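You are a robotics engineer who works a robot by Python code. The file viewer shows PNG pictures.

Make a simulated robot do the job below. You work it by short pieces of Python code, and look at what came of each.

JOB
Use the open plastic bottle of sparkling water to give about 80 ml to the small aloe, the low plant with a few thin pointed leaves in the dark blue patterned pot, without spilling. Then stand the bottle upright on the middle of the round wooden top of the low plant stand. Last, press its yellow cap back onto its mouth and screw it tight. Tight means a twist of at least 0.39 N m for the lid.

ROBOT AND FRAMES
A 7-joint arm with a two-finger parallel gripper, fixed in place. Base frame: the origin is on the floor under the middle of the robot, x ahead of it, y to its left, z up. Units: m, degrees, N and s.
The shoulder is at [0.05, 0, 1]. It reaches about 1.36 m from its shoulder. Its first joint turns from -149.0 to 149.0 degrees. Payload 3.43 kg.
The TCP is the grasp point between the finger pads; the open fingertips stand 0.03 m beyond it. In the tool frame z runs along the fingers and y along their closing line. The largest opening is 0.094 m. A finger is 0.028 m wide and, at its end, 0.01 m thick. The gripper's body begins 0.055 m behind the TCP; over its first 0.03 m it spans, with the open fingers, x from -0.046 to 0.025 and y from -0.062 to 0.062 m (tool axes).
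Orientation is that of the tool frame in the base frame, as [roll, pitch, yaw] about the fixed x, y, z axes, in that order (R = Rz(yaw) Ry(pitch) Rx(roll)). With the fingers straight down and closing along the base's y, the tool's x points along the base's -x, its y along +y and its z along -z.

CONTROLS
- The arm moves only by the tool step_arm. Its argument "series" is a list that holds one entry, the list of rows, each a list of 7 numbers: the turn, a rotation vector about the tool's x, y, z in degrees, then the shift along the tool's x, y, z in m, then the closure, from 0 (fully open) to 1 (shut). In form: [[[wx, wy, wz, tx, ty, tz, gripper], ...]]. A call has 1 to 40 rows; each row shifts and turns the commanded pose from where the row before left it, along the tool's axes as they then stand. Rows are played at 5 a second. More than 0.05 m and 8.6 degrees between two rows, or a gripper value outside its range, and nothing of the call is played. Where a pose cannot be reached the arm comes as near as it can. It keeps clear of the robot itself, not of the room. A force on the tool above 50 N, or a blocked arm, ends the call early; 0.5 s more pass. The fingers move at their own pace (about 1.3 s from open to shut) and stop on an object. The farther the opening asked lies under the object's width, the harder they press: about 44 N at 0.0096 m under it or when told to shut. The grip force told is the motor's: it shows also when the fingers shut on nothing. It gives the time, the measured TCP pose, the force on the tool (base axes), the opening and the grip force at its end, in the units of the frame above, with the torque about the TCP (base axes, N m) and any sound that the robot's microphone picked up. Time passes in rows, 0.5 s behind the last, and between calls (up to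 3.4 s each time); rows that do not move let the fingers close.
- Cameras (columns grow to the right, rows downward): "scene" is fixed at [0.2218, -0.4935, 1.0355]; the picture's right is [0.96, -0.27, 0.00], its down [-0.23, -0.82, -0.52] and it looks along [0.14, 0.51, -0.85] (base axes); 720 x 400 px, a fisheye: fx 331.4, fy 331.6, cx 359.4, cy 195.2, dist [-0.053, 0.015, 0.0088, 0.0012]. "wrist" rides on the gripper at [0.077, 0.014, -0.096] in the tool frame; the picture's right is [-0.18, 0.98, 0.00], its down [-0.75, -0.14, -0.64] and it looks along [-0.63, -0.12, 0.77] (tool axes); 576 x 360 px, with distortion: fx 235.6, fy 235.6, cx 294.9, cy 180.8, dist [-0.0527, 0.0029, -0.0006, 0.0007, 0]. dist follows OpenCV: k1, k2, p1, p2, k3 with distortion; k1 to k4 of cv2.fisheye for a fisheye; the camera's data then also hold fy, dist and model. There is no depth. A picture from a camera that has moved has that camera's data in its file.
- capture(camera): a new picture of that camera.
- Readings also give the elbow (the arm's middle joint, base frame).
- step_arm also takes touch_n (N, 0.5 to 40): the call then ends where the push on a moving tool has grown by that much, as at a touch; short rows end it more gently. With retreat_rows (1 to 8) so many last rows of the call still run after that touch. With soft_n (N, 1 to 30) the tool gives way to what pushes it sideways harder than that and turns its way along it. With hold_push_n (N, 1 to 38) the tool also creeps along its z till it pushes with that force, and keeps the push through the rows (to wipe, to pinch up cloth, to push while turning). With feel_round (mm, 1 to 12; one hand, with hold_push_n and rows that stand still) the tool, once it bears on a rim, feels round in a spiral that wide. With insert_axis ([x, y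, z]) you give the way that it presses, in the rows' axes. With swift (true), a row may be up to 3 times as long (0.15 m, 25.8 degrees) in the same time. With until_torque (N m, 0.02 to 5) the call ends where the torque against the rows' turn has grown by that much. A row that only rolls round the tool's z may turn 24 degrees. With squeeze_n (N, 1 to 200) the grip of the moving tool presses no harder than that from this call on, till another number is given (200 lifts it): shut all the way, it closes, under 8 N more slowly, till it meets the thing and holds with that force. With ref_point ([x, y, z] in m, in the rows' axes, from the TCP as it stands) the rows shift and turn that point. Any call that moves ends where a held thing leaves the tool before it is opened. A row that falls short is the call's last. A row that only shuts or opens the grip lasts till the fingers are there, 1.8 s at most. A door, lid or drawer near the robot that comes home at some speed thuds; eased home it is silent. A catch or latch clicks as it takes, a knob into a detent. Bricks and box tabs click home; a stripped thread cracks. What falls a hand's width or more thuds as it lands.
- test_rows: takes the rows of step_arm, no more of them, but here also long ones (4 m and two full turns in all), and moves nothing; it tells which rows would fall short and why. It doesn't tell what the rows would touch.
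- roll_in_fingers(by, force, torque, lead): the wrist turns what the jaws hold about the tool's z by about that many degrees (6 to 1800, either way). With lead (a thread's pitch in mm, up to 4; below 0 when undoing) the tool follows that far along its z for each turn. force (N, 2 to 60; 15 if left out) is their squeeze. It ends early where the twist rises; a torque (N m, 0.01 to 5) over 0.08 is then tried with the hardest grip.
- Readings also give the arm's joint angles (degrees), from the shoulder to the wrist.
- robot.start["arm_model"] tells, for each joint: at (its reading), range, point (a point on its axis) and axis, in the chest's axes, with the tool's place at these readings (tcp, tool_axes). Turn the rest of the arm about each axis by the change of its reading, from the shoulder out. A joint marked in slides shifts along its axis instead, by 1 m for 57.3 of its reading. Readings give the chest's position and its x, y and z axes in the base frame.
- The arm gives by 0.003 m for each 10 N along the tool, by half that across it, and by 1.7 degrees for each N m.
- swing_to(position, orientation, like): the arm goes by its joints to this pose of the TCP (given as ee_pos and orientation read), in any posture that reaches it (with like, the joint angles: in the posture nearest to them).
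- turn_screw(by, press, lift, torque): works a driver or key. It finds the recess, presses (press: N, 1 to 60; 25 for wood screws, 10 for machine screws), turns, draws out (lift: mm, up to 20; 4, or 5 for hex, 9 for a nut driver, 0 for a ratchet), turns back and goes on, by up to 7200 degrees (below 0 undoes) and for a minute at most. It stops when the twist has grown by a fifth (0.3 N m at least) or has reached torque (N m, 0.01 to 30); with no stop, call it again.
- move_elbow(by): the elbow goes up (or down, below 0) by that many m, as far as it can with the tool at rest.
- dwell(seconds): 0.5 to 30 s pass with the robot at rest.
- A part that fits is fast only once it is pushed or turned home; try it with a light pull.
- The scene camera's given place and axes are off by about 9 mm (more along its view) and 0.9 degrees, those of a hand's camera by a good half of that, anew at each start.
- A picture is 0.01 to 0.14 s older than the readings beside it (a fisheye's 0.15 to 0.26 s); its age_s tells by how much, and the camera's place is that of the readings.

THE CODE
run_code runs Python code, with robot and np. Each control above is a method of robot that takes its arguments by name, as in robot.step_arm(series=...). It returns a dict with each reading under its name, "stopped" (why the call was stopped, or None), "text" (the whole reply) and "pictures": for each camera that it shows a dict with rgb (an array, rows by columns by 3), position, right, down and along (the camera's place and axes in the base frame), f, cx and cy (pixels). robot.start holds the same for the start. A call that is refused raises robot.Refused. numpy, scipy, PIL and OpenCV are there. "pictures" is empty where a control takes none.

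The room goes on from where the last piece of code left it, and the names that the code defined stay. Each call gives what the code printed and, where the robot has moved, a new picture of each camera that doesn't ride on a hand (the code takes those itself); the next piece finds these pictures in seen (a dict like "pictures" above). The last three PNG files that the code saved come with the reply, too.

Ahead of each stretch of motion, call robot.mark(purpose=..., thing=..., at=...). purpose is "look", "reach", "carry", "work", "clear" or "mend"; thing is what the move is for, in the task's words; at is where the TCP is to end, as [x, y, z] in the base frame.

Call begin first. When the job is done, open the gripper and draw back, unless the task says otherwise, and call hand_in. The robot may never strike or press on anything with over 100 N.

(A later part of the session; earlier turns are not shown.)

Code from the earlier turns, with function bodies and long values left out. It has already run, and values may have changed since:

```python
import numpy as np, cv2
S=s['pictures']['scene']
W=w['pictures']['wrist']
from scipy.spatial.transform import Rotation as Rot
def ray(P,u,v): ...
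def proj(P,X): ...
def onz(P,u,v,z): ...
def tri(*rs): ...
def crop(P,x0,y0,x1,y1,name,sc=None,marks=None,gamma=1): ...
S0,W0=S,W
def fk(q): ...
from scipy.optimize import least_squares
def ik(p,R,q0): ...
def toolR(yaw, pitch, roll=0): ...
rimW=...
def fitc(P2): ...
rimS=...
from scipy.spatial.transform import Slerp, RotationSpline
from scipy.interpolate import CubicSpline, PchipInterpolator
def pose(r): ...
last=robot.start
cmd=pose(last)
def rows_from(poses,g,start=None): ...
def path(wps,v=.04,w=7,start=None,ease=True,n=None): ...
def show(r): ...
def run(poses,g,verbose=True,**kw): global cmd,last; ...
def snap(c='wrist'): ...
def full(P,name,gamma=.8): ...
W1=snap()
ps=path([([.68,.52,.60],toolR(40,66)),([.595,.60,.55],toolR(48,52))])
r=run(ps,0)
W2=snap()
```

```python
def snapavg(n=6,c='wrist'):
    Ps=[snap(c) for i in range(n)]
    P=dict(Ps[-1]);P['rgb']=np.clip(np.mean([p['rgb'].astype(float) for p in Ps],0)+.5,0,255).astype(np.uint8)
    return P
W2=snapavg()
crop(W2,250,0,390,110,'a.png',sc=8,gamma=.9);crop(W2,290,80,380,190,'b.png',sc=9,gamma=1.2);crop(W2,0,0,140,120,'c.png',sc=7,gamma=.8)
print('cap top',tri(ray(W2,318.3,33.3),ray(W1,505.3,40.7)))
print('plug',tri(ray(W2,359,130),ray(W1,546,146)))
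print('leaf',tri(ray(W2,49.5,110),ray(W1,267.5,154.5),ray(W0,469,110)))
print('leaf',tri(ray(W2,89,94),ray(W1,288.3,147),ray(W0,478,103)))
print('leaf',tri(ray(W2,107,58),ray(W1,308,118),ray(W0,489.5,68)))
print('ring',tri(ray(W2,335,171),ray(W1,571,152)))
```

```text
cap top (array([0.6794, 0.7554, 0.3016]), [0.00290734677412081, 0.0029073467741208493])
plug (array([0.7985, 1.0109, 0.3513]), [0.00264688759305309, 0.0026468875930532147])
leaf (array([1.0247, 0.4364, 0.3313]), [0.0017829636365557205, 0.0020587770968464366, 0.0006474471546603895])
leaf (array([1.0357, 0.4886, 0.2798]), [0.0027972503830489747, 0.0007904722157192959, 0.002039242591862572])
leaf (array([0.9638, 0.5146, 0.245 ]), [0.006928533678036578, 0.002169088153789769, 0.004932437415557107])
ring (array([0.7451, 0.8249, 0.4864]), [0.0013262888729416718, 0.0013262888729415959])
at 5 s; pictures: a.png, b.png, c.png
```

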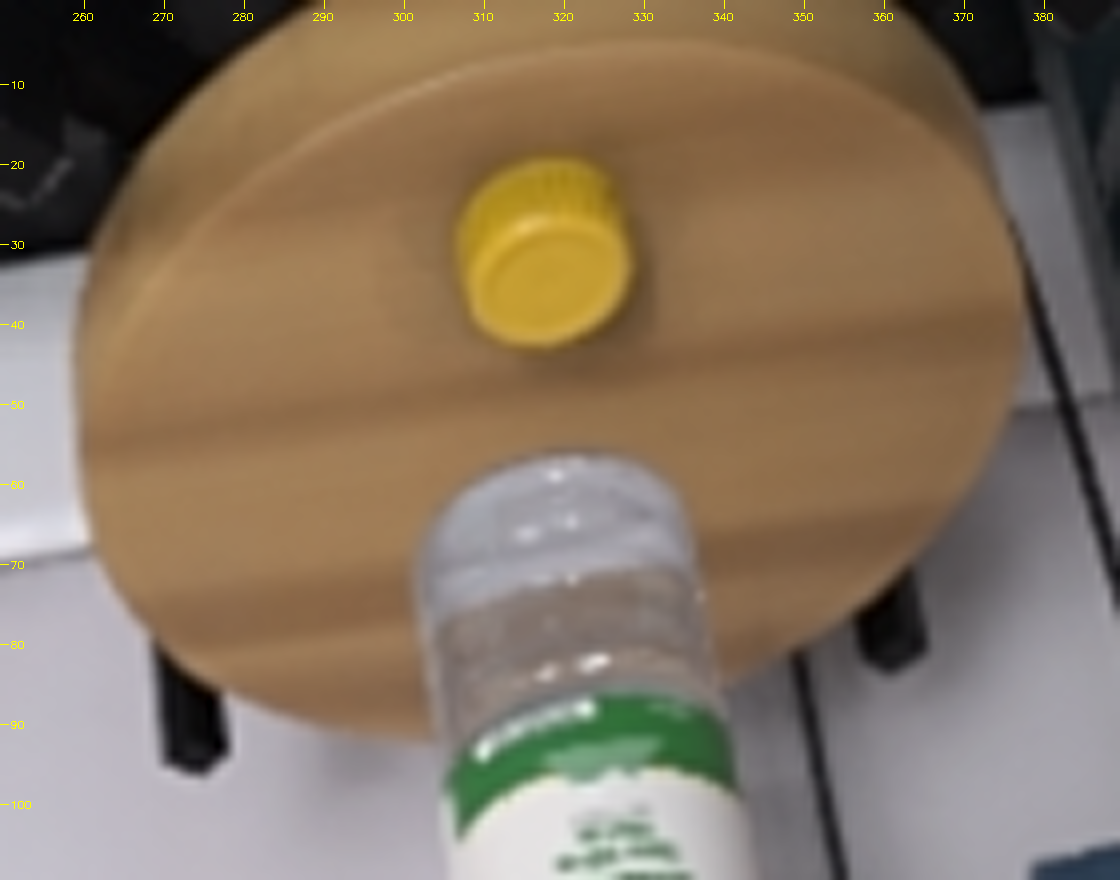

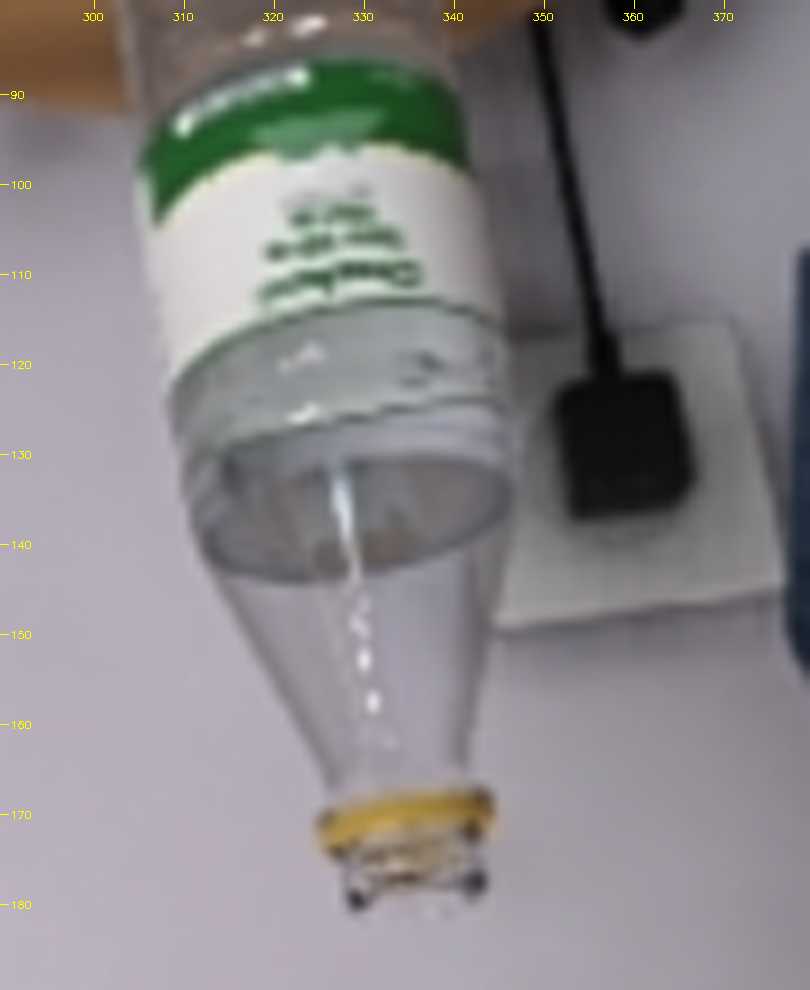

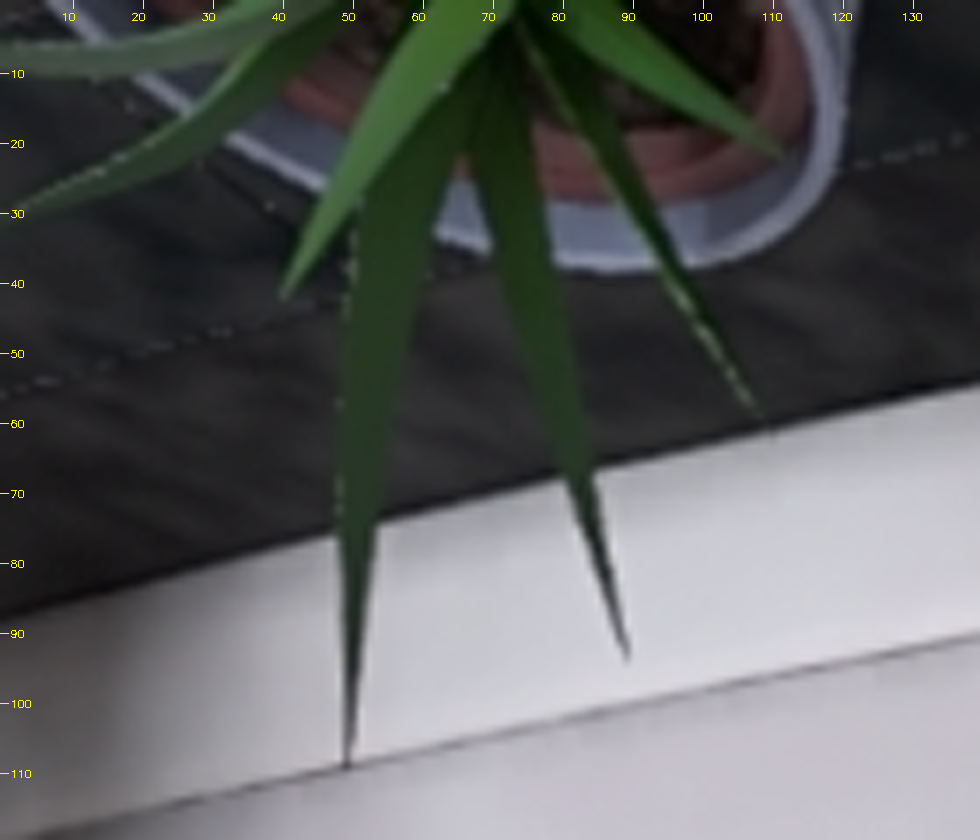

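```python
def c2p(pts,x0,y0,sc): return [(x/sc+x0-.5,y/sc+y0-.5) for x,y in pts]
# tool pose of a wrist picture from nominal mount
Rc_t=np.array([W0['right'],W0['down'],W0['along']]).T
p0_,R0_=pose(robot.start)
Rc_tool=R0_.T@Rc_t; pc_tool=R0_.T@(W0['position']-p0_)
print(Rc_tool.T,pc_tool)
def corr(P,e):
    Q=dict(P);Rm=np.array([P['right'],P['down'],P['along']]).T
    Q['position']=np.array(P['position'])+Rm@e[:3]
    Rm=Rm@Rot.from_rotvec(e[3:6]).as_matrix()
    Q['right'],Q['down'],Q['along']=Rm.T
    return Q
pts={'cap':[(W2,318.3,33.5),(W1,505.3,40.7),(S0,383.3,21.0)],
'plug':[(W2,359,130),(W1,546,146)],
'C':[(W2,49.4,109.5),(W1,267.5,154.5),(W0,469,110),(S0,484.7,51.6)],
'D':[(W2,89.3,94),(W1,288.3,147),(W0,478,103)],
'E':[(W2,110,61.5),(W1,308,118),(W0,489.5,68),(S0,462.7,55.5)],
'F':[(W2,111.5,22),(W1,319,83.5),(W0,493,31),(S0,448,60)],
'G':[(W2,40,42.5),(W0,498,22.5),(S0,450.7,49.3)],
'A':[(W1,258,66),(W0,452,32)],
'B':[(W1,253,96),(W0,441,66)],
'legR':[(W2,273.7,94),(W1,444,123.5),(S0,415.2,16.7)],
'plateTR':[(W2,345.5,149.3),(W1,535,168.5)],
'ring':[(W2,334.7,171),(W1,571,152)]}
del pts['plateTR']
for k,v in pts.items(): print(k,tri(*[ray(*a) for a in v if a[0] is not S0]))
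standW2=c2p([(640,41),(540,48),(440,78),(340,126),(250,188),(180,262),(120,345),(780,58),(870,98),(950,160),(1005,240),(1024,340),(1005,430),(950,530),(860,610),(790,652),(730,688),(420,742),(330,730),(240,700),(150,640),(100,570)],250,0,8)
standW1=c2p([(600,68),(500,88),(400,142),(300,222),(200,335),(130,440),(103,530),(118,625),(180,685),(270,703),(350,693),(420,670),(680,490),(740,410),(785,310),(800,230),(785,150),(720,88)],425,0,6)
potW1=c2p([(345,218),(250,235),(160,295),(105,380),(91,460),(115,560),(180,640),(270,686),(350,696),(440,680),(530,625),(585,550),(602,460),(580,370),(520,280),(440,232)],230,15,7)
potW2=c2p([(45,10),(130,80),(230,145),(320,195),(440,242),(560,268),(640,273),(740,260),(810,215),(838,150),(830,80)],0,0,7)
circ={'stand':[(W2,standW2),(W1,standW1)],'pot':[(W0,rimW),(W1,potW1),(W2,potW2),(S0,rimS)]}
def circ_res(P,uv,c):
    th=np.linspace(0,2*np.pi,241);X=np.c_[c[0]+c[3]*np.cos(th),c[1]+c[3]*np.sin(th),np.full(241,c[2])]
    q=proj(P,X);out=[]
    for u in np.array(uv):
        m=(q[1:]+q[:-1])/2;i=np.argmin(((m-u)**2).sum(1));t=q[i+1]-q[i];t/=np.linalg.norm(t)
        out.append(t[0]*(u-q[i])[1]-t[1]*(u-q[i])[0])
    return np.array(out)
cinit={'stand':[.72,.80,.287,.1],'pot':[.935,.43,.19,.083]}
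extra=[]
def bundle():
    names=list(pts);cn=list(circ)
    x0=np.r_[np.zeros(12),np.concatenate([tri(*[ray(*a) for a in pts[k]])[0] for k in names]),np.concatenate([cinit[k] for k in cn])]
    def f(x):
        ew,es=x[:6],x[6:12];out=[ew[:3]/.003,ew[3:]/np.radians(.35),es[:3]/.006,es[3:]/np.radians(.6)]
        C=lambda P: corr(P,es if P.get('model')=='fisheye' else ew)
        for i,k in enumerate(names):
            for P,u,v in pts[k]: out.append((proj(C(P),x[12+3*i:15+3*i])[0]-[u,v])/(.6 if k in('cap',) else 1.0))
        o=12+3*len(names)
        for i,k in enumerate(cn):
            for P,uv in circ[k]: out.append(circ_res(C(P),uv,x[o+4*i:o+4*i+4])/.8)
        for fn in extra: out.append(fn(ew))
        return np.concatenate(out)
    s=least_squares(f,x0,loss='soft_l1',x_scale=.01,diff_step=None)
    x=s.x;o=12+3*len(names)
    sd=np.sqrt(np.diag(np.linalg.inv(s.jac.T@s.jac)))
    print('cost',s.cost,'ew',x[:3]*1000,np.degrees(x[3:6]),'+-',sd[:3]*1000,np.degrees(sd[3:6]),'\nes',x[6:9]*1000,np.degrees(x[9:12]))
    res={k:x[12+3*i:15+3*i] for i,k in enumerate(names)};res.update({k:x[o+4*i:o+4*i+4] for i,k in enumerate(cn)})
    for k in res: print(k,res[k])
    return x[:6],x[6:12],res
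ew,es,G=bundle()
T0=dict(W0);T0['position']=pc_tool;T0['right'],T0['down'],T0['along']=Rc_tool.T
tips=np.array([[sx*.014,sy*.047,z] for sx in(1,-1) for sy in(1,-1) for z in (.03,)])
print(proj(T0,tips),proj(corr(T0,ew),tips))
crop(W2,150,120,250,260,'a.png',sc=7,gamma=.7,marks=proj(T0,tips));crop(W2,360,90,470,230,'b.png',sc=7,gamma=.7,marks=proj(T0,tips))
```

```text
[[-0.186   0.9826 -0.0004]
 [-0.7539 -0.143  -0.6412]
 [-0.6301 -0.1189  0.7673]] [ 0.0778  0.0146 -0.0963]
cap (array([0.6794, 0.7553, 0.3018]), [0.0027954269009946753, 0.0027954269009947408])
plug (array([0.7985, 1.0109, 0.3513]), [0.00264688759305309, 0.0026468875930532147])
C (array([1.0248, 0.4364, 0.3308]), [0.002264962207067542, 0.0023025638565080833, 0.0007350662267083356])
D (array([1.036 , 0.4888, 0.2794]), [0.0026508162828570683, 0.0007402159192942191, 0.002001289826105581])
E (array([0.9651, 0.5164, 0.2457]), [0.00257537397354066, 0.0010910436307008814, 0.0027899341744175316])
F (array([0.8864, 0.5128, 0.2291]), [0.0021135022632444446, 0.0011104796662961558, 0.002848615820985869])
G (array([0.8485, 0.4469, 0.3301]), [0.0026877581346625755, 0.002687758134662574])
A (array([0.8582, 0.3782, 0.3025]), [0.0021164406645509805, 0.0021164406645508152])
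B (array([0.9317, 0.3817, 0.2761]), [0.0013175565258913143, 0.001317556525891512])
legR (array([0.8577, 0.8014, 0.2852]), [0.0017587581351855607, 0.0017587581351853334])
ring (array([0.745 , 0.8241, 0.4866]), [0.0014774134230581034, 0.0014774134230579414])
cost 28.93609879625933 ew [ 0.9671 -0.5799  8.046 ] [ 0.1572 -0.1536  0.1012] +- [2.359  2.4925 1.7015] [0.2374 0.2432 0.1708] 
es [-0.227   1.9438  1.0862] [-1.0976  0.0957  0.2992]
cap [0.6848 0.76   0.2961]
plug [0.8041 1.0141 0.3464]
C [1.0313 0.4385 0.3226]
D [1.0425 0.491  0.2714]
E [0.9718 0.5192 0.2368]
F [0.8932 0.5159 0.2201]
G [0.8549 0.4491 0.3229]
A [0.8635 0.3797 0.2919]
B [0.9375 0.3831 0.2655]
legR [0.8631 0.8051 0.2797]
ring [0.7507 0.8276 0.4818]
stand [0.7312 0.8081 0.2846 0.1016]
pot [0.9492 0.4393 0.1577 0.0871]
[[371.4188 115.0346]
 [216.0748 141.8089]
 [370.7832 155.3062]
 [231.9362 176.4951]] [[374.9773 112.4389]
 [210.526  141.3871]
 [374.063  155.3207]
 [227.8875 177.9193]]
at 5 s; pictures: a.png, b.png
```

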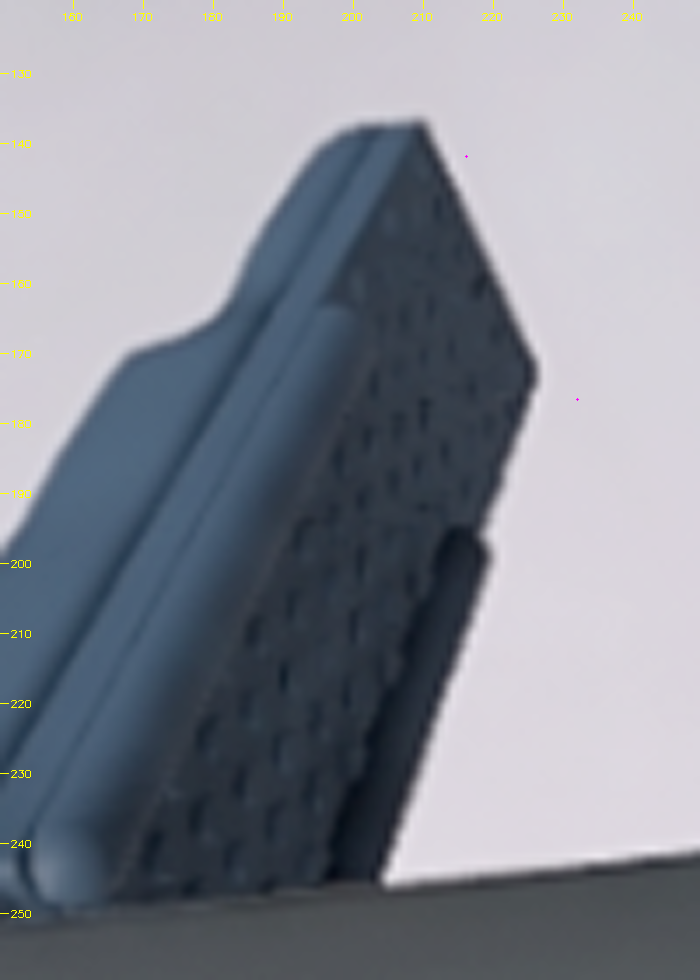

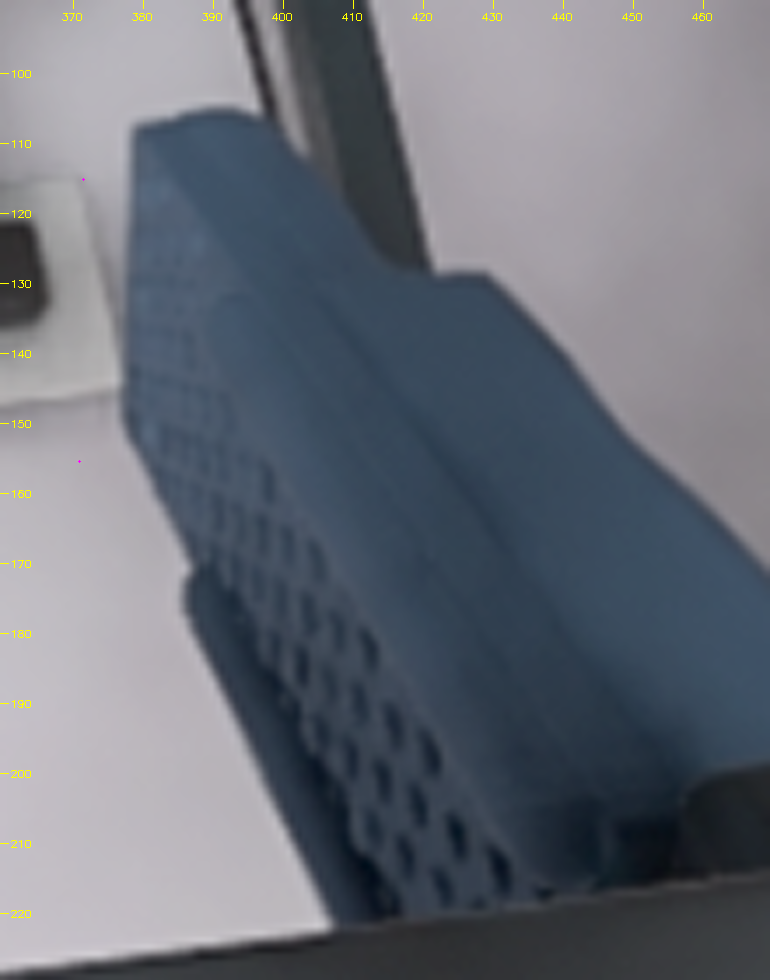

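```python
tipuv=np.array([(378.7,107.3),(210.3,136.7),(377.3,150.3),(226.3,172.5)])
extra=[lambda e:((proj(corr(T0,e),tips)-tipuv)/1.0).ravel()]
ew,es,G=bundle()
print(proj(corr(T0,ew),tips)-tipuv)
def wc(P): return corr(P,es if P.get('model')=='fisheye' else ew)
def axis_pt(P,u,v,c):
    # height and signed distance of a ray's nearest approach to a vertical axis
    o,d=ray(wc(P),u,v);t=np.dot(c[:2]-o[:2],d[:2])/np.dot(d[:2],d[:2]);X=o+t*d
    n=np.array([-d[1],d[0]]);n/=np.linalg.norm(n)
    return X[2],np.dot(X[:2]-c[:2],n)
cb=G['ring']
for uv in [(301.3,71),(303,85),(304.5,98),(308,124),(310,134),(312.5,143),(319.5,155),(326,166.5),(324.7,171.5),(328,180),(336.3,68),(339,82),(342,98),(346,117),(346.7,133),(345,145),(342.7,157),(341.5,166),(344.5,168.5),(343.8,177.5)]:
    print(uv,np.array(axis_pt(W2,*uv,cb)))
print('water',axis_pt(W2,329,137,cb),axis_pt(W1,546,123.5,cb),tri(ray(wc(W2),329,137),ray(wc(W1),546,123.5)))
print('mouth',axis_pt(W2,335.8,179.5,cb))
```

```text
cost 33.319088057353696 ew [-0.3091  2.0657 10.4025] [ 0.2308 -0.0215  0.2672] +- [0.6418 0.6808 0.924 ] [0.2343 0.2079 0.0915] 
es [-0.0084  2.3599  0.4898] [-1.032   0.1193  0.3937]
cap [0.6876 0.7627 0.2963]
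plug [0.8078 1.019  0.3466]
C [1.0358 0.4401 0.3214]
D [1.047  0.4929 0.2701]
E [0.9758 0.5213 0.2357]
F [0.8969 0.5179 0.2193]
G [0.8587 0.4505 0.3226]
A [0.867  0.3809 0.2906]
B [0.9413 0.3844 0.2638]
legR [0.8667 0.8083 0.2793]
ring [0.7542 0.8301 0.4827]
stand [0.7341 0.8113 0.2847 0.1021]
pot [0.9527 0.4412 0.1563 0.0875]
[[-0.7467 -0.9672]
 [ 0.2629 -0.0886]
 [-0.559   0.2785]
 [ 1.8995  1.765 ]]
(301.3, 71) [ 0.2822 -0.0308]
(303, 85) [ 0.3127 -0.0314]
(304.5, 98) [ 0.34   -0.0321]
(308, 124) [ 0.3921 -0.0325]
(310, 134) [ 0.4114 -0.0315]
(312.5, 143) [ 0.4286 -0.0295]
(319.5, 155) [ 0.4519 -0.0206]
(326, 166.5) [ 0.4737 -0.0127]
(324.7, 171.5) [ 0.4819 -0.0161]
(328, 180) [ 0.4972 -0.0128]
(336.3, 68) [0.2932 0.0337]
(339, 82) [0.323  0.0337]
(342, 98) [0.3557 0.0337]
(346, 117) [0.3931 0.0344]
(346.7, 133) [0.422  0.0307]
(345, 145) [0.4424 0.0244]
(342.7, 157) [0.4623 0.0173]
(341.5, 166) [0.4772 0.0128]
(344.5, 168.5) [0.4823 0.017 ]
(343.8, 177.5) [0.4972 0.0134]
water (np.float64(0.42236602308841986), np.float64(0.0001366400756996367)) (np.float64(0.4203925600991104), np.float64(0.005349336410162797)) (array([0.7475, 0.8218, 0.4264]), [0.00026842071040492305, 0.0002684207104050004])
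mouth (np.float64(0.4982916043276819), np.float64(3.722993154006833e-05))
at 5 s; pictures: none, as the robot has not moved
```

```python
Bxy=np.array([.753,.830]);hd=np.degrees(np.arctan2(Bxy[1],Bxy[0]-.05));h=np.array([np.cos(np.radians(hd)),np.sin(np.radians(hd)),0])
B3=np.r_[Bxy,0]
def chk(ps,q=None):
    q=np.array(last['joint angles'] if q is None else q);out=[]
    for p,R in ps: q=ik(p,R,q);out.append(q)
    return np.array(out)
ps=path([(B3-.20*h+[0,0,.48],toolR(hd-.5,38)),(B3-.11*h+[0,0,.425],toolR(hd,23))],v=.035,w=6)
print(chk(ps).round(1))
print(robot.test_rows(series=[rows_from(ps,0)])['text'])
r=run(ps,0)
W3=snapavg();full(W3,'w.png')
```

```text
[[-48.   66.4   7.3   7.3   0.2 -27.2  -0.3]
 [-48.6  65.2   7.7   7.7  -0.3 -23.2   0.4]
 [-49.2  63.6   8.4   8.4  -1.1 -17.7   1.4]
 [-49.6  62.2   9.1   9.1  -2.1 -12.3   2.4]
 [-50.   60.9   9.8   9.8  -4.5  -6.9   4.9]
 [-50.1  59.7  10.7  10.7 -20.7  -1.5  21.1]
 [-50.   58.8  11.6  11.6   5.    3.9  -4.8]
 [-49.8  58.2  12.2  12.2   0.9   7.5  -0.8]
 [-49.7  57.9  12.5  12.5  -0.    9.    0. ]]
every row is in reach
time_s: 7.5
ee_pos: [0.6815, 0.7451, 0.4266]
orientation: [179.9, 66.9, -130.5]
force: [-0.3, 0.6, 0.4]
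ft_torque: [0.01, 0.0, 0.01]
opening: 0.0939
grip_force: 0.1
joint angles: [-49.7, 58.0, 12.2, 12.7, 0.8, 8.7, -0.7]
elbow: [0.5058, 0.5384, 0.561]
joints allow a turn about the tool's z of: [170.0, -170.0]
chest position: [0.0008, 0.0015, 1.0002]
chest axes: [[1.0, 0.0, 0.0], [0.0, 1.0, 0.0], [0.0, 0.0, 1.0]]
err mm [-0.4056 -0.962   1.6   ] [-0.0508  0.0946 -0.1438]
at 8 s; pictures: scene, w.png
```

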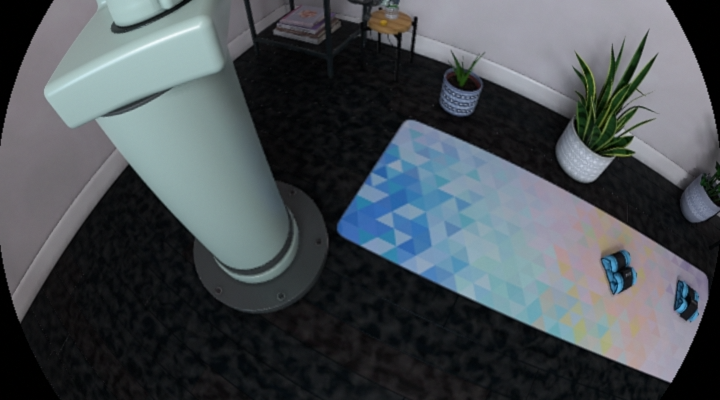

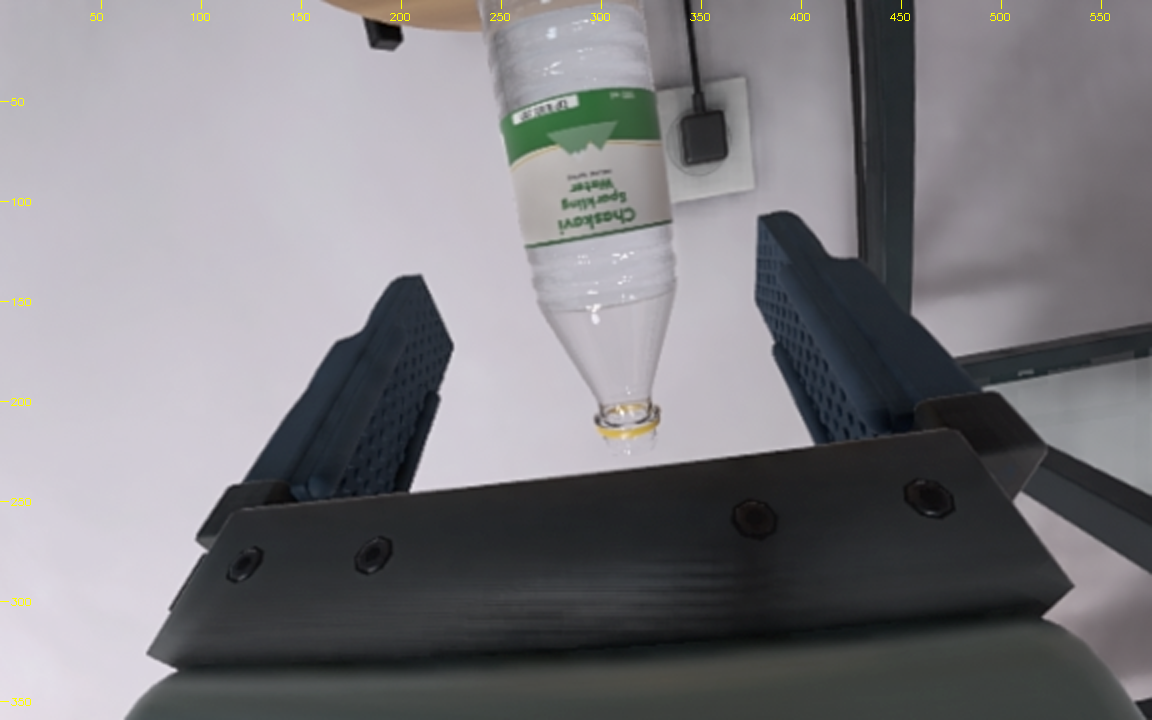

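```python
crop(W3,255,130,355,240,'a.png',sc=9,gamma=1.8);crop(W3,150,0,390,135,'b.png',sc=5,gamma=1.3)
print(wc(W3)['position'],last['ee_pos'])
print(proj(wc(W3),[G['ring'],G['plug'],G['legR']]))
```

```text
[0.6007 0.6721 0.3981] [0.6815, 0.7451, 0.4266]
[[311.63   199.5233]
 [350.8406  68.1748]
 [190.5496  17.9633]]
at 8 s; pictures: a.png, b.png
```

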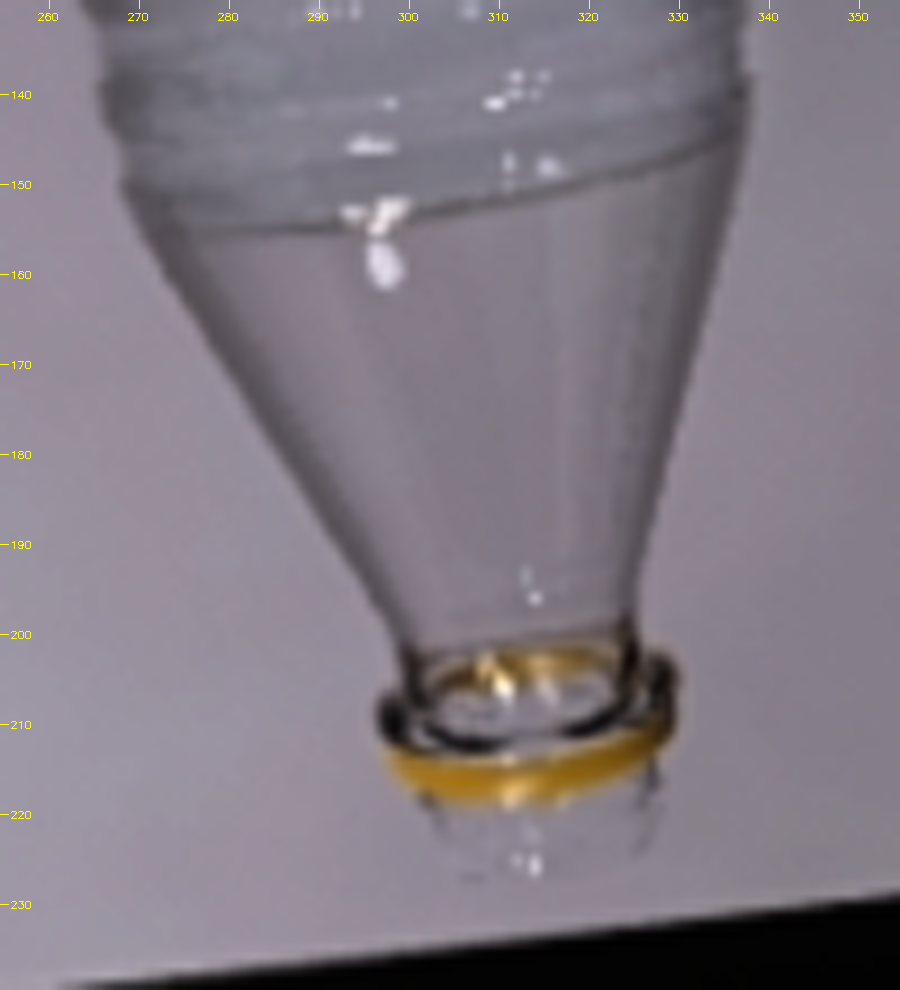

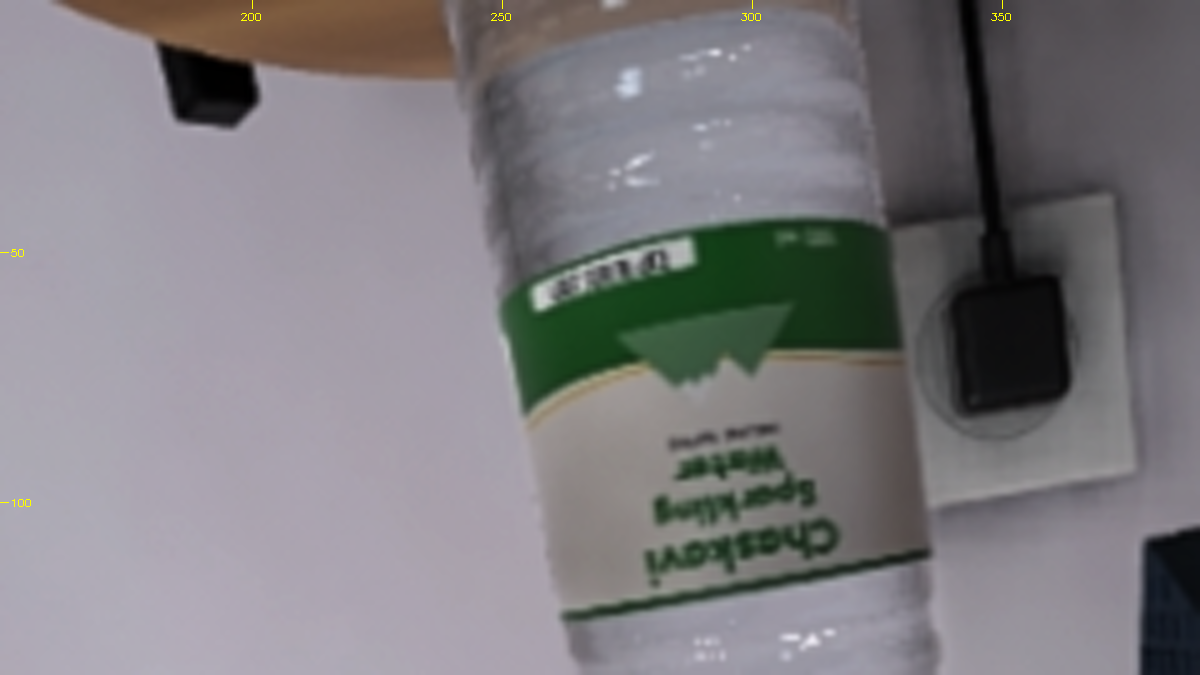

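```python
pts['ring']=[(W2,334.7,171.2),(W3,313.6,210.3)]
pts['plug']=[(W2,359,129.5),(W3,351.5,68.5),(W1,546,146)]
pts['legR']=[(W2,273.7,94),(W1,444,123.5),(S0,415.2,16.7),(W3,192,21.5)]
pts['plate']=[(W2,371.3,115),(W3,372.3,38)]
pts['date']=[(W2,323.3,88),(W3,288,49.5),(W1,521,84.5)]
circ['stand']=[(W2,standW2),(W1,standW1),(W3,c2p([(60,3),(110,24),(170,45),(260,64),(350,75),(440,78)],150,0,5))]
ew,es,G=bundle()
cb=G['ring']
for P,L in[(W3,[(238.5,2),(244,30),(249.7,61),(254,83),(262,123),(265.7,141),(268,150),(279,170),(290,187),(299,202),(296.3,209.5),(301.5,219),(304.5,224),(321.5,2),(327,44),(330.5,70),(335.7,110),(337.8,140),(336.3,150),(331.5,170),(326.5,190),(325.5,200),(330,206),(328,216),(327.5,222)]),(W2,[(301.3,71),(304.5,98),(308,124),(336.3,68),(342,98),(346,117),(328,180),(343.8,177.5)])]:
    for uv in L: print(uv,np.array(axis_pt(P,*uv,cb)))
print('water',axis_pt(W2,329,137,cb))
```

```text
cost 35.59461190031885 ew [-0.8156  1.7644  9.4235] [0.0212 0.165  0.1988] +- [0.6229 0.6212 0.8581] [0.1913 0.1471 0.0849] 
es [0.0651 2.7074 0.2611] [-0.9705  0.1572  0.2915]
cap [0.6869 0.7622 0.2982]
plug [0.8064 1.0196 0.3481]
C [1.036  0.4413 0.3232]
D [1.0472 0.4942 0.272 ]
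E [0.976  0.5224 0.2375]
F [0.8972 0.5188 0.2208]
G [0.8587 0.4512 0.3239]
A [0.8674 0.3817 0.2917]
B [0.9419 0.3855 0.2651]
legR [0.8647 0.8076 0.284 ]
ring [0.7437 0.8197 0.4888]
plate [0.7854 1.055  0.3078]
date [0.7251 0.8015 0.3549]
stand [0.7331 0.8103 0.2874 0.1019]
pot [0.9535 0.4425 0.1579 0.0876]
(238.5, 2) [ 0.3105 -0.0302]
(244, 30) [ 0.3302 -0.0302]
(249.7, 61) [ 0.3527 -0.0306]
(254, 83) [ 0.3694 -0.0307]
(262, 123) [ 0.4014 -0.0308]
(265.7, 141) [ 0.4167 -0.0308]
(268, 150) [ 0.4246 -0.0305]
(279, 170) [ 0.444  -0.0245]
(290, 187) [ 0.4617 -0.0177]
(299, 202) [ 0.4779 -0.012 ]
(296.3, 209.5) [ 0.4848 -0.0158]
(301.5, 219) [ 0.4955 -0.0126]
(304.5, 224) [ 0.5013 -0.0106]
(321.5, 2) [0.322  0.0318]
(327, 44) [0.3514 0.0317]
(330.5, 70) [0.3705 0.0318]
(335.7, 110) [0.4016 0.0319]
(337.8, 140) [0.4263 0.0305]
(336.3, 150) [0.4347 0.0282]
(331.5, 170) [0.4521 0.0218]
(326.5, 190) [0.4704 0.0149]
(325.5, 200) [0.4801 0.0127]
(330, 206) [0.4866 0.0161]
(328, 216) [0.4966 0.0129]
(327.5, 222) [0.5029 0.0116]
(301.3, 71) [ 0.2948 -0.0308]
(304.5, 98) [ 0.3502 -0.032 ]
(308, 124) [ 0.4003 -0.0323]
(336.3, 68) [0.3052 0.0313]
(342, 98) [0.3652 0.0314]
(346, 117) [0.4011 0.0321]
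(328, 180) [ 0.5014 -0.0132]
(343.8, 177.5) [0.5013 0.012 ]
water (np.float64(0.4293515333862985), np.float64(-0.0008479299917315978))
at 8 s; pictures: none, as the robot has not moved
```

```python
B3=np.array([.7432,.8203,0]);Rg=toolR(hd,20)
robot.mark(purpose='reach',thing='open plastic bottle of sparkling water',at=[.743,.820,.388])
ps=path([(B3-.055*h+[0,0,.398],toolR(hd,21)),(B3+[0,0,.388],Rg)],v=.024,w=6)
g=[0]*(len(ps)-2)+[.05,.1]
r=run(ps+[ps[-1]],g+[1.0],squeeze_n=22)
W4=snapavg();full(W4,'w.png')
```

```text
time_s: 10.4
ee_pos: [0.7438, 0.8195, 0.3872]
orientation: [-179.7, 70.3, -130.3]
force: [0.1, -0.3, -1.0]
ft_torque: [0.02, 0.02, -0.01]
opening: 0.0663
grip_force: 16.3
joint angles: [-49.8, 58.4, 15.2, 15.7, 1.4, 11.8, -1.4]
elbow: [0.5656, 0.6092, 0.5096]
joints allow a turn about the tool's z of: [170.0, -170.0]
chest position: [0.0008, 0.0015, 1.0002]
chest axes: [[1.0, 0.0, 0.0], [0.0, 1.0, 0.0], [0.0, 0.0, 1.0]]
err mm [ 0.6 -0.8 -0.8] [ 0.163  -0.2717 -0.318 ]
at 10 s; pictures: scene, w.png
```

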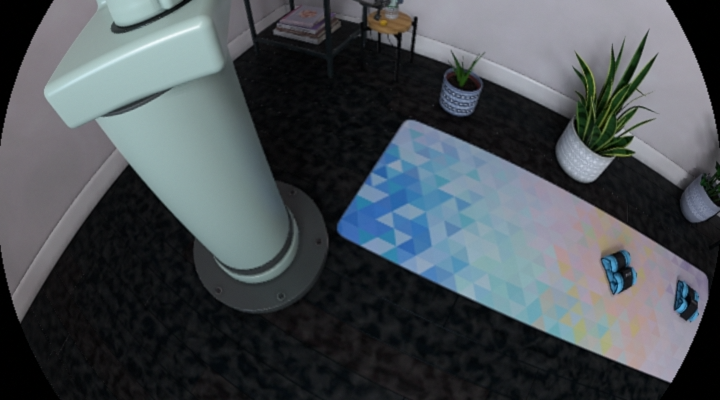

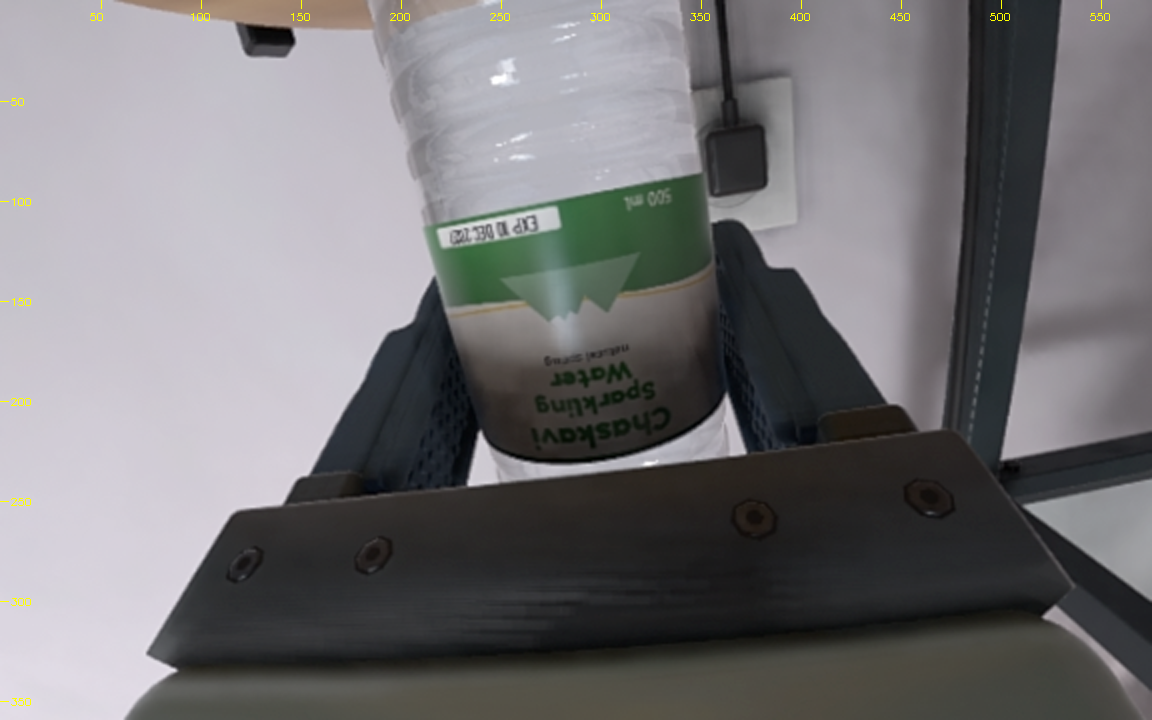

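```python
crop(W4,170,0,400,250,'a.png',sc=4,gamma=1)
pg,Rgm=pose(last)
print(wc(W4)['position'])
for uv in [(184.5,2),(195,48),(203,78),(211.3,112),(222,152),(241,213),(343,2),(346,48),(350.5,86),(356.5,131),(363,190)]: print(uv,np.array(axis_pt(W4,*uv,B3)))
# volume model
zz=np.array([0,.004,.012,.137,.145,.157,.174,.191,.215]);rr=np.array([.022,.027,.031,.031,.028,.0235,.0165,.0112,.0108])
zs=np.arange(.002,.215,.0005);rs=np.interp(zs,zz,rr)
def vol_below(theta,hl):  # level hl = height above the bottle's foot centre, tilt theta
    t=np.radians(theta);x=np.clip((hl-zs*np.cos(t))/max(np.sin(t),1e-6)/rs,-1,1)
    A=rs**2*(np.arcsin(x)+x*np.sqrt(1-x*x)+np.pi/2);return A.sum()*.0005*1e6
def cap_vol(theta): 
    t=np.radians(theta);return vol_below(theta,.215*np.cos(t)-.0108*np.sin(t))
print('V0',vol_below(0,.142),'full',cap_vol(0))
print([(t,round(cap_vol(t))) for t in range(50,92,2)])
print('base',tri(ray(wc(W0),437,51),ray(wc(W1),279,76)))
soilW1=c2p([(345,255),(250,272),(185,335),(160,430),(185,520),(250,582),(440,585),(505,520),(535,430),(510,335),(440,275)],230,15,7)
for z in(.12,.13,.14,.15): print(z,fitc([onz(wc(W1),*p,z) for p in soilW1]))
```

```text
[0.6625 0.7429 0.3528]
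(184.5, 2) [ 0.3121 -0.0317]
(195, 48) [ 0.3281 -0.0323]
(203, 78) [ 0.3392 -0.0323]
(211.3, 112) [ 0.3526 -0.0326]
(222, 152) [ 0.3698 -0.0328]
(241, 213) [ 0.4005 -0.0321]
(343, 2) [0.3218 0.0294]
(346, 48) [0.338  0.0287]
(350.5, 86) [0.3527 0.0289]
(356.5, 131) [0.3718 0.0296]
(363, 190) [0.4003 0.0302]
V0 417.396313509107 full 491.1307373891122
[(50, 486), (52, 486), (54, 485), (56, 485), (58, 484), (60, 483), (62, 481), (64, 477), (66, 472), (68, 465), (70, 457), (72, 446), (74, 432), (76, 414), (78, 388), (80, 354), (82, 312), (84, 267), (86, 221), (88, 175), (90, 130)]
base (array([0.9464, 0.4403, 0.1321]), [0.0005283255313773109, 0.0005283255313769583])
0.12 (array([0.9571, 0.4435]), np.float64(0.06791303414171276), np.float64(0.001098875803433086))
0.13 (array([0.9523, 0.4423]), np.float64(0.06675521768738389), np.float64(0.0010801416016327063))
0.14 (array([0.9476, 0.441 ]), np.float64(0.06559740123304623), np.float64(0.0010614073998323548))
0.15 (array([0.9429, 0.4398]), np.float64(0.06443958477871353), np.float64(0.0010426731980320487))
at 10 s; pictures: a.png
```

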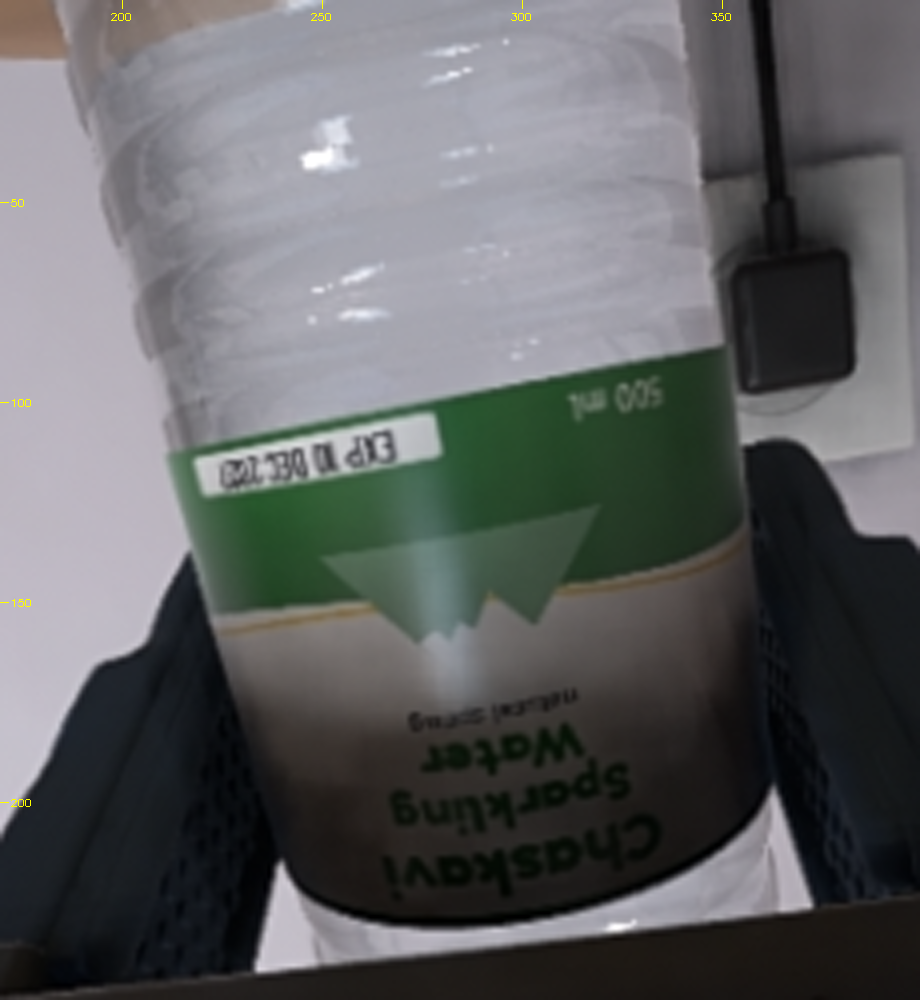

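```python
ZT=.287
foot0=np.array([*(B3[:2]+.002*h[:2]+[.0008,-.0007]),ZT]);Rb0=Rot.from_euler('z',hd,degrees=True).as_matrix()
# commanded tool pose relative to the bottle
pT_b=Rb0.T@(cmd[0]-foot0);RT_b=Rb0.T@cmd[1]
LIP=np.array([0,-.011,.215])
def Rbot(psi,th): return Rot.from_euler('ZX',[psi,th],degrees=True).as_matrix()
def tool_foot(foot,psi,th=0):
    R=Rbot(psi,th);return (np.array(foot)+R@pT_b,R@RT_b)
def tool_lip(lip,psi,th): return tool_foot(np.array(lip)-Rbot(psi,th)@LIP,psi,th)
def bottle_of(p,R):
    Rb=R@RT_b.T;return p-Rb@pT_b,Rb
base=np.array([.9464,.4403,.132]);POT=np.array([.951,.442])
leafpts=[]
for k in 'ABCDEFG':
    t=G[k]
    for s_ in np.linspace(0,1,25):
        for bow in(1,1.35):
            leafpts.append(np.r_[base[:2]+(t[:2]-base[:2])*s_**bow,base[2]+(t[2]-base[2])*s_])
leafpts=np.array(leafpts)
th_=np.linspace(0,2*np.pi,60)
rimpts=np.c_[G['pot'][0]+.088*np.cos(th_),G['pot'][1]+.088*np.sin(th_),np.full(60,.158)]
SC=G['stand'][:2]
standpts=np.r_[np.c_[SC[0]+.102*np.cos(th_),SC[1]+.102*np.sin(th_),np.full(60,ZT)],[[SC[0]+a,SC[1]+b,z] for a,b in[(.135,0),(-.135,0),(0,.135),(0,-.135)] for z in np.linspace(0,.295,20)],[G['cap']]]
def clear(p,R,X):
    f,Rb=bottle_of(p,R);L=(X-f)@Rb
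    zp=np.linspace(0,.215,60);rp=np.interp(zp,[0,.14,.19,.195,.215],[.033,.033,.014,.017,.013])
    rho=np.hypot(L[:,0],L[:,1])
    db=np.sqrt(np.maximum(rho[:,None]-rp,0)**2+(L[:,2:3]-zp)**2).min()
    T=(X-p)@R
    def box(lo,hi): return np.linalg.norm(np.maximum(np.maximum(lo-T,T-hi),0),axis=1).min()
    dg=min(box(np.array([-.015,-.06,-.055]),np.array([.015,.06,.03])),box(np.array([-.05,-.065,-.25]),np.array([.05,.065,-.055])),box(np.array([.03,-.04,-.14]),np.array([.105,.06,-.07])))
    return round(db,3),round(dg,3)
for psi in(0,5,10,15,20):
  for zl in(.21,.23):
    a=np.radians(psi+90);lip=np.r_[POT+.036*np.array([np.cos(a),np.sin(a)]),zl]
    print(psi,zl,[ (th,clear(*tool_lip(lip,psi,th),leafpts),clear(*tool_lip(lip,psi,th),rimpts)[0],clear(*tool_lip(lip,psi,th),standpts)) for th in(60,82)])
a=np.radians(98);lip=np.r_[POT+.036*np.array([np.cos(a),np.sin(a)]),.22]
print(chk([tool_lip(lip,8,th) for th in(0,30,50,60,70,80,90)]).round(1))
crop(W1,230,15,335,165,'b.png',sc=7,gamma=.8,marks=proj(wc(W1),np.r_[leafpts,[lip,[lip[0],lip[1],.13]]]))
```

```text
0 0.21 [(60, (np.float64(0.0), np.float64(0.011)), np.float64(0.001), (np.float64(0.142), np.float64(0.052))), (82, (np.float64(0.001), np.float64(0.003)), np.float64(0.026), (np.float64(0.127), np.float64(0.054)))]
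0 0.23 [(60, (np.float64(0.004), np.float64(0.002)), np.float64(0.014), (np.float64(0.142), np.float64(0.052))), (82, (np.float64(0.004), np.float64(0.0)), np.float64(0.044), (np.float64(0.127), np.float64(0.054)))]
5 0.21 [(60, (np.float64(0.004), np.float64(0.01)), np.float64(0.002), (np.float64(0.136), np.float64(0.046))), (82, (np.float64(0.005), np.float64(0.001)), np.float64(0.027), (np.float64(0.123), np.float64(0.051)))]
5 0.23 [(60, (np.float64(0.01), np.float64(0.001)), np.float64(0.014), (np.float64(0.136), np.float64(0.046))), (82, (np.float64(0.011), np.float64(0.0)), np.float64(0.044), (np.float64(0.119), np.float64(0.05)))]
10 0.21 [(60, (np.float64(0.009), np.float64(0.009)), np.float64(0.002), (np.float64(0.134), np.float64(0.052))), (82, (np.float64(0.01), np.float64(0.0)), np.float64(0.027), (np.float64(0.117), np.float64(0.057)))]
10 0.23 [(60, (np.float64(0.015), np.float64(0.0)), np.float64(0.015), (np.float64(0.134), np.float64(0.052))), (82, (np.float64(0.017), np.float64(0.0)), np.float64(0.044), (np.float64(0.107), np.float64(0.056)))]
15 0.21 [(60, (np.float64(0.009), np.float64(0.01)), np.float64(0.001), (np.float64(0.128), np.float64(0.058))), (82, (np.float64(0.008), np.float64(0.005)), np.float64(0.027), (np.float64(0.108), np.float64(0.062)))]
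15 0.23 [(60, (np.float64(0.007), np.float64(0.005)), np.float64(0.015), (np.float64(0.128), np.float64(0.058))), (82, (np.float64(0.01), np.float64(0.006)), np.float64(0.045), (np.float64(0.096), np.float64(0.062)))]
20 0.21 [(60, (np.float64(0.003), np.float64(0.014)), np.float64(0.001), (np.float64(0.112), np.float64(0.062))), (82, (np.float64(0.001), np.float64(0.013)), np.float64(0.027), (np.float64(0.101), np.float64(0.065)))]
20 0.23 [(60, (np.float64(0.001), np.float64(0.013)), np.float64(0.015), (np.float64(0.112), np.float64(0.062))), (82, (np.float64(0.002), np.float64(0.014)), np.float64(0.045), (np.float64(0.089), np.float64(0.065)))]
[[-33.3  45.6  19.5  19.5  48.9  32.1 -35. ]
 [-34.5  46.4  19.5  19.5  32.5  29.7   7.5]
 [-35.1  47.   19.3  19.3  21.6  31.9  35.7]
 [-35.3  47.3  19.2  19.2  17.4  33.9  48.6]
 [-35.4  47.6  19.   19.   14.3  36.4  60.6]
 [-35.4  47.9  18.9  18.9  12.1  39.3  71.6]
 [-35.3  48.2  18.7  18.7  10.8  42.3  81.9]]
at 10 s; pictures: b.png
```

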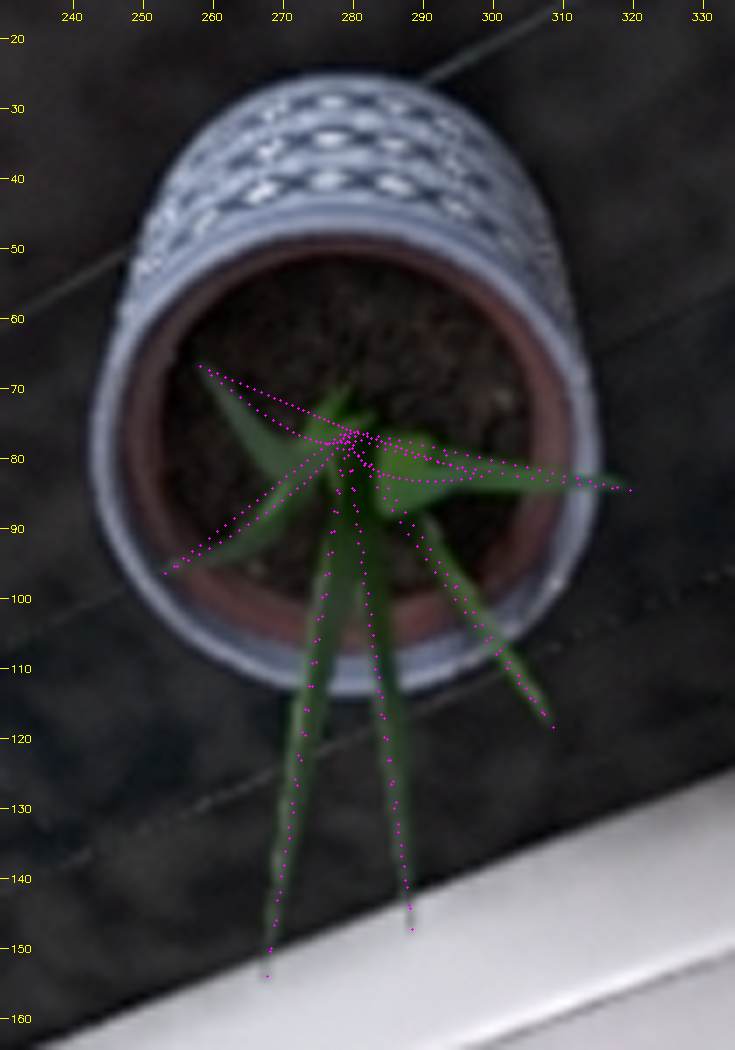

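```python
def Rb2(phi,beta,th):
    # bottle foot lies at azimuth phi from the mouth; beta = tilt direction seen from the hand (0 ahead, +90 left)
    d=phi+180;psi=d-beta
    ax=np.array([-np.sin(np.radians(d)),np.cos(np.radians(d)),0])
    return Rot.from_rotvec(ax*np.radians(th)).as_matrix()@Rot.from_euler('z',psi,degrees=True).as_matrix()
def lipb(beta): return np.array([.011*np.cos(np.radians(beta)),.011*np.sin(np.radians(beta)),.215])
def tool2(lip,phi,beta,th):
    R=Rb2(phi,beta,th);f=np.array(lip)-R@lipb(beta);return f+R@pT_b,R@RT_b
def reach(p,R): return np.linalg.norm(p-.2*R[:,2]-[.05,0,1])
out=[]
for phi in range(80,340,5):
  for beta in(-90,-70,-50,-30,0,30,50,70,90):
    psi=(phi+180-beta+180)%360-180
    if not -40<psi<90: continue
    for zl in(.21,.23,.25):
      a=np.radians(phi);lip=np.r_[POT+.036*np.array([np.cos(a),np.sin(a)]),zl]
      T=[tool2(lip,phi,beta,th) for th in(66,83)]
      c=min(min(clear(*t,leafpts)+clear(*t,rimpts)) for t in T);rch=max(reach(*t) for t in T)
      if rch<1.155: out.append((float(c),phi,beta,psi,zl,round(float(rch),3)))
out.sort(reverse=True)
for o in out[:25]: print(o)
print([o for o in out if o[1]<200][:12])
print('snake pot',tri(ray(wc(S0),582,163),ray(wc(W0),305,178)), onz(wc(S0),583,170,0))
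crop(S0,540,20,670,190,'a.png',sc=6,gamma=.8);crop(W1,10,100,190,360,'b.png',sc=4,gamma=.8)
```

```text
(0.023, 305, 50, 75, 0.25, 1.103)
(0.022, 310, 70, 60, 0.25, 1.116)
(0.022, 310, 50, 80, 0.25, 1.115)
(0.022, 305, 70, 55, 0.25, 1.104)
(0.019, 315, 70, 65, 0.25, 1.128)
(0.019, 315, 50, 85, 0.25, 1.128)
(0.019, 310, 50, 80, 0.23, 1.127)
(0.019, 305, 50, 75, 0.23, 1.115)
(0.019, 300, 70, 50, 0.25, 1.094)
(0.019, 300, 50, 70, 0.25, 1.091)
(0.016, 320, 70, 70, 0.25, 1.14)
(0.016, 315, 70, 65, 0.23, 1.14)
(0.016, 315, 50, 85, 0.23, 1.14)
(0.016, 310, 70, 60, 0.23, 1.128)
(0.016, 305, 70, 55, 0.23, 1.117)
(0.016, 300, 70, 50, 0.23, 1.107)
(0.016, 300, 50, 70, 0.23, 1.103)
(0.016, 100, -50, -30, 0.25, 1.121)
(0.015, 295, 70, 45, 0.25, 1.085)
(0.015, 295, 50, 65, 0.25, 1.08)
(0.015, 295, 30, 85, 0.25, 1.1)
(0.013, 320, 70, 70, 0.23, 1.153)
(0.013, 315, 90, 45, 0.25, 1.148)
(0.013, 310, 90, 40, 0.25, 1.138)
(0.013, 305, 90, 35, 0.25, 1.129)
[(0.016, 100, -50, -30, 0.25, 1.121), (0.011, 95, -50, -35, 0.25, 1.135), (0.008, 150, -90, 60, 0.25, 1.102), (0.008, 145, -90, 55, 0.25, 1.1), (0.008, 105, -50, -25, 0.25, 1.109), (0.008, 105, -70, -5, 0.25, 1.109), (0.008, 100, -70, -10, 0.25, 1.121), (0.007, 105, -50, -25, 0.23, 1.12), (0.006, 105, -70, -5, 0.23, 1.122), (0.006, 105, -90, 15, 0.25, 1.132), (0.006, 100, -50, -30, 0.23, 1.133), (0.004, 150, -70, 40, 0.23, 1.071)]
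snake pot (array([ 1.465 , -0.0076, -0.0258]), [0.017519457067393555, 0.017519457067393444]) [ 1.4351 -0.059   0.    ]
at 10 s; pictures: a.png, b.png
```

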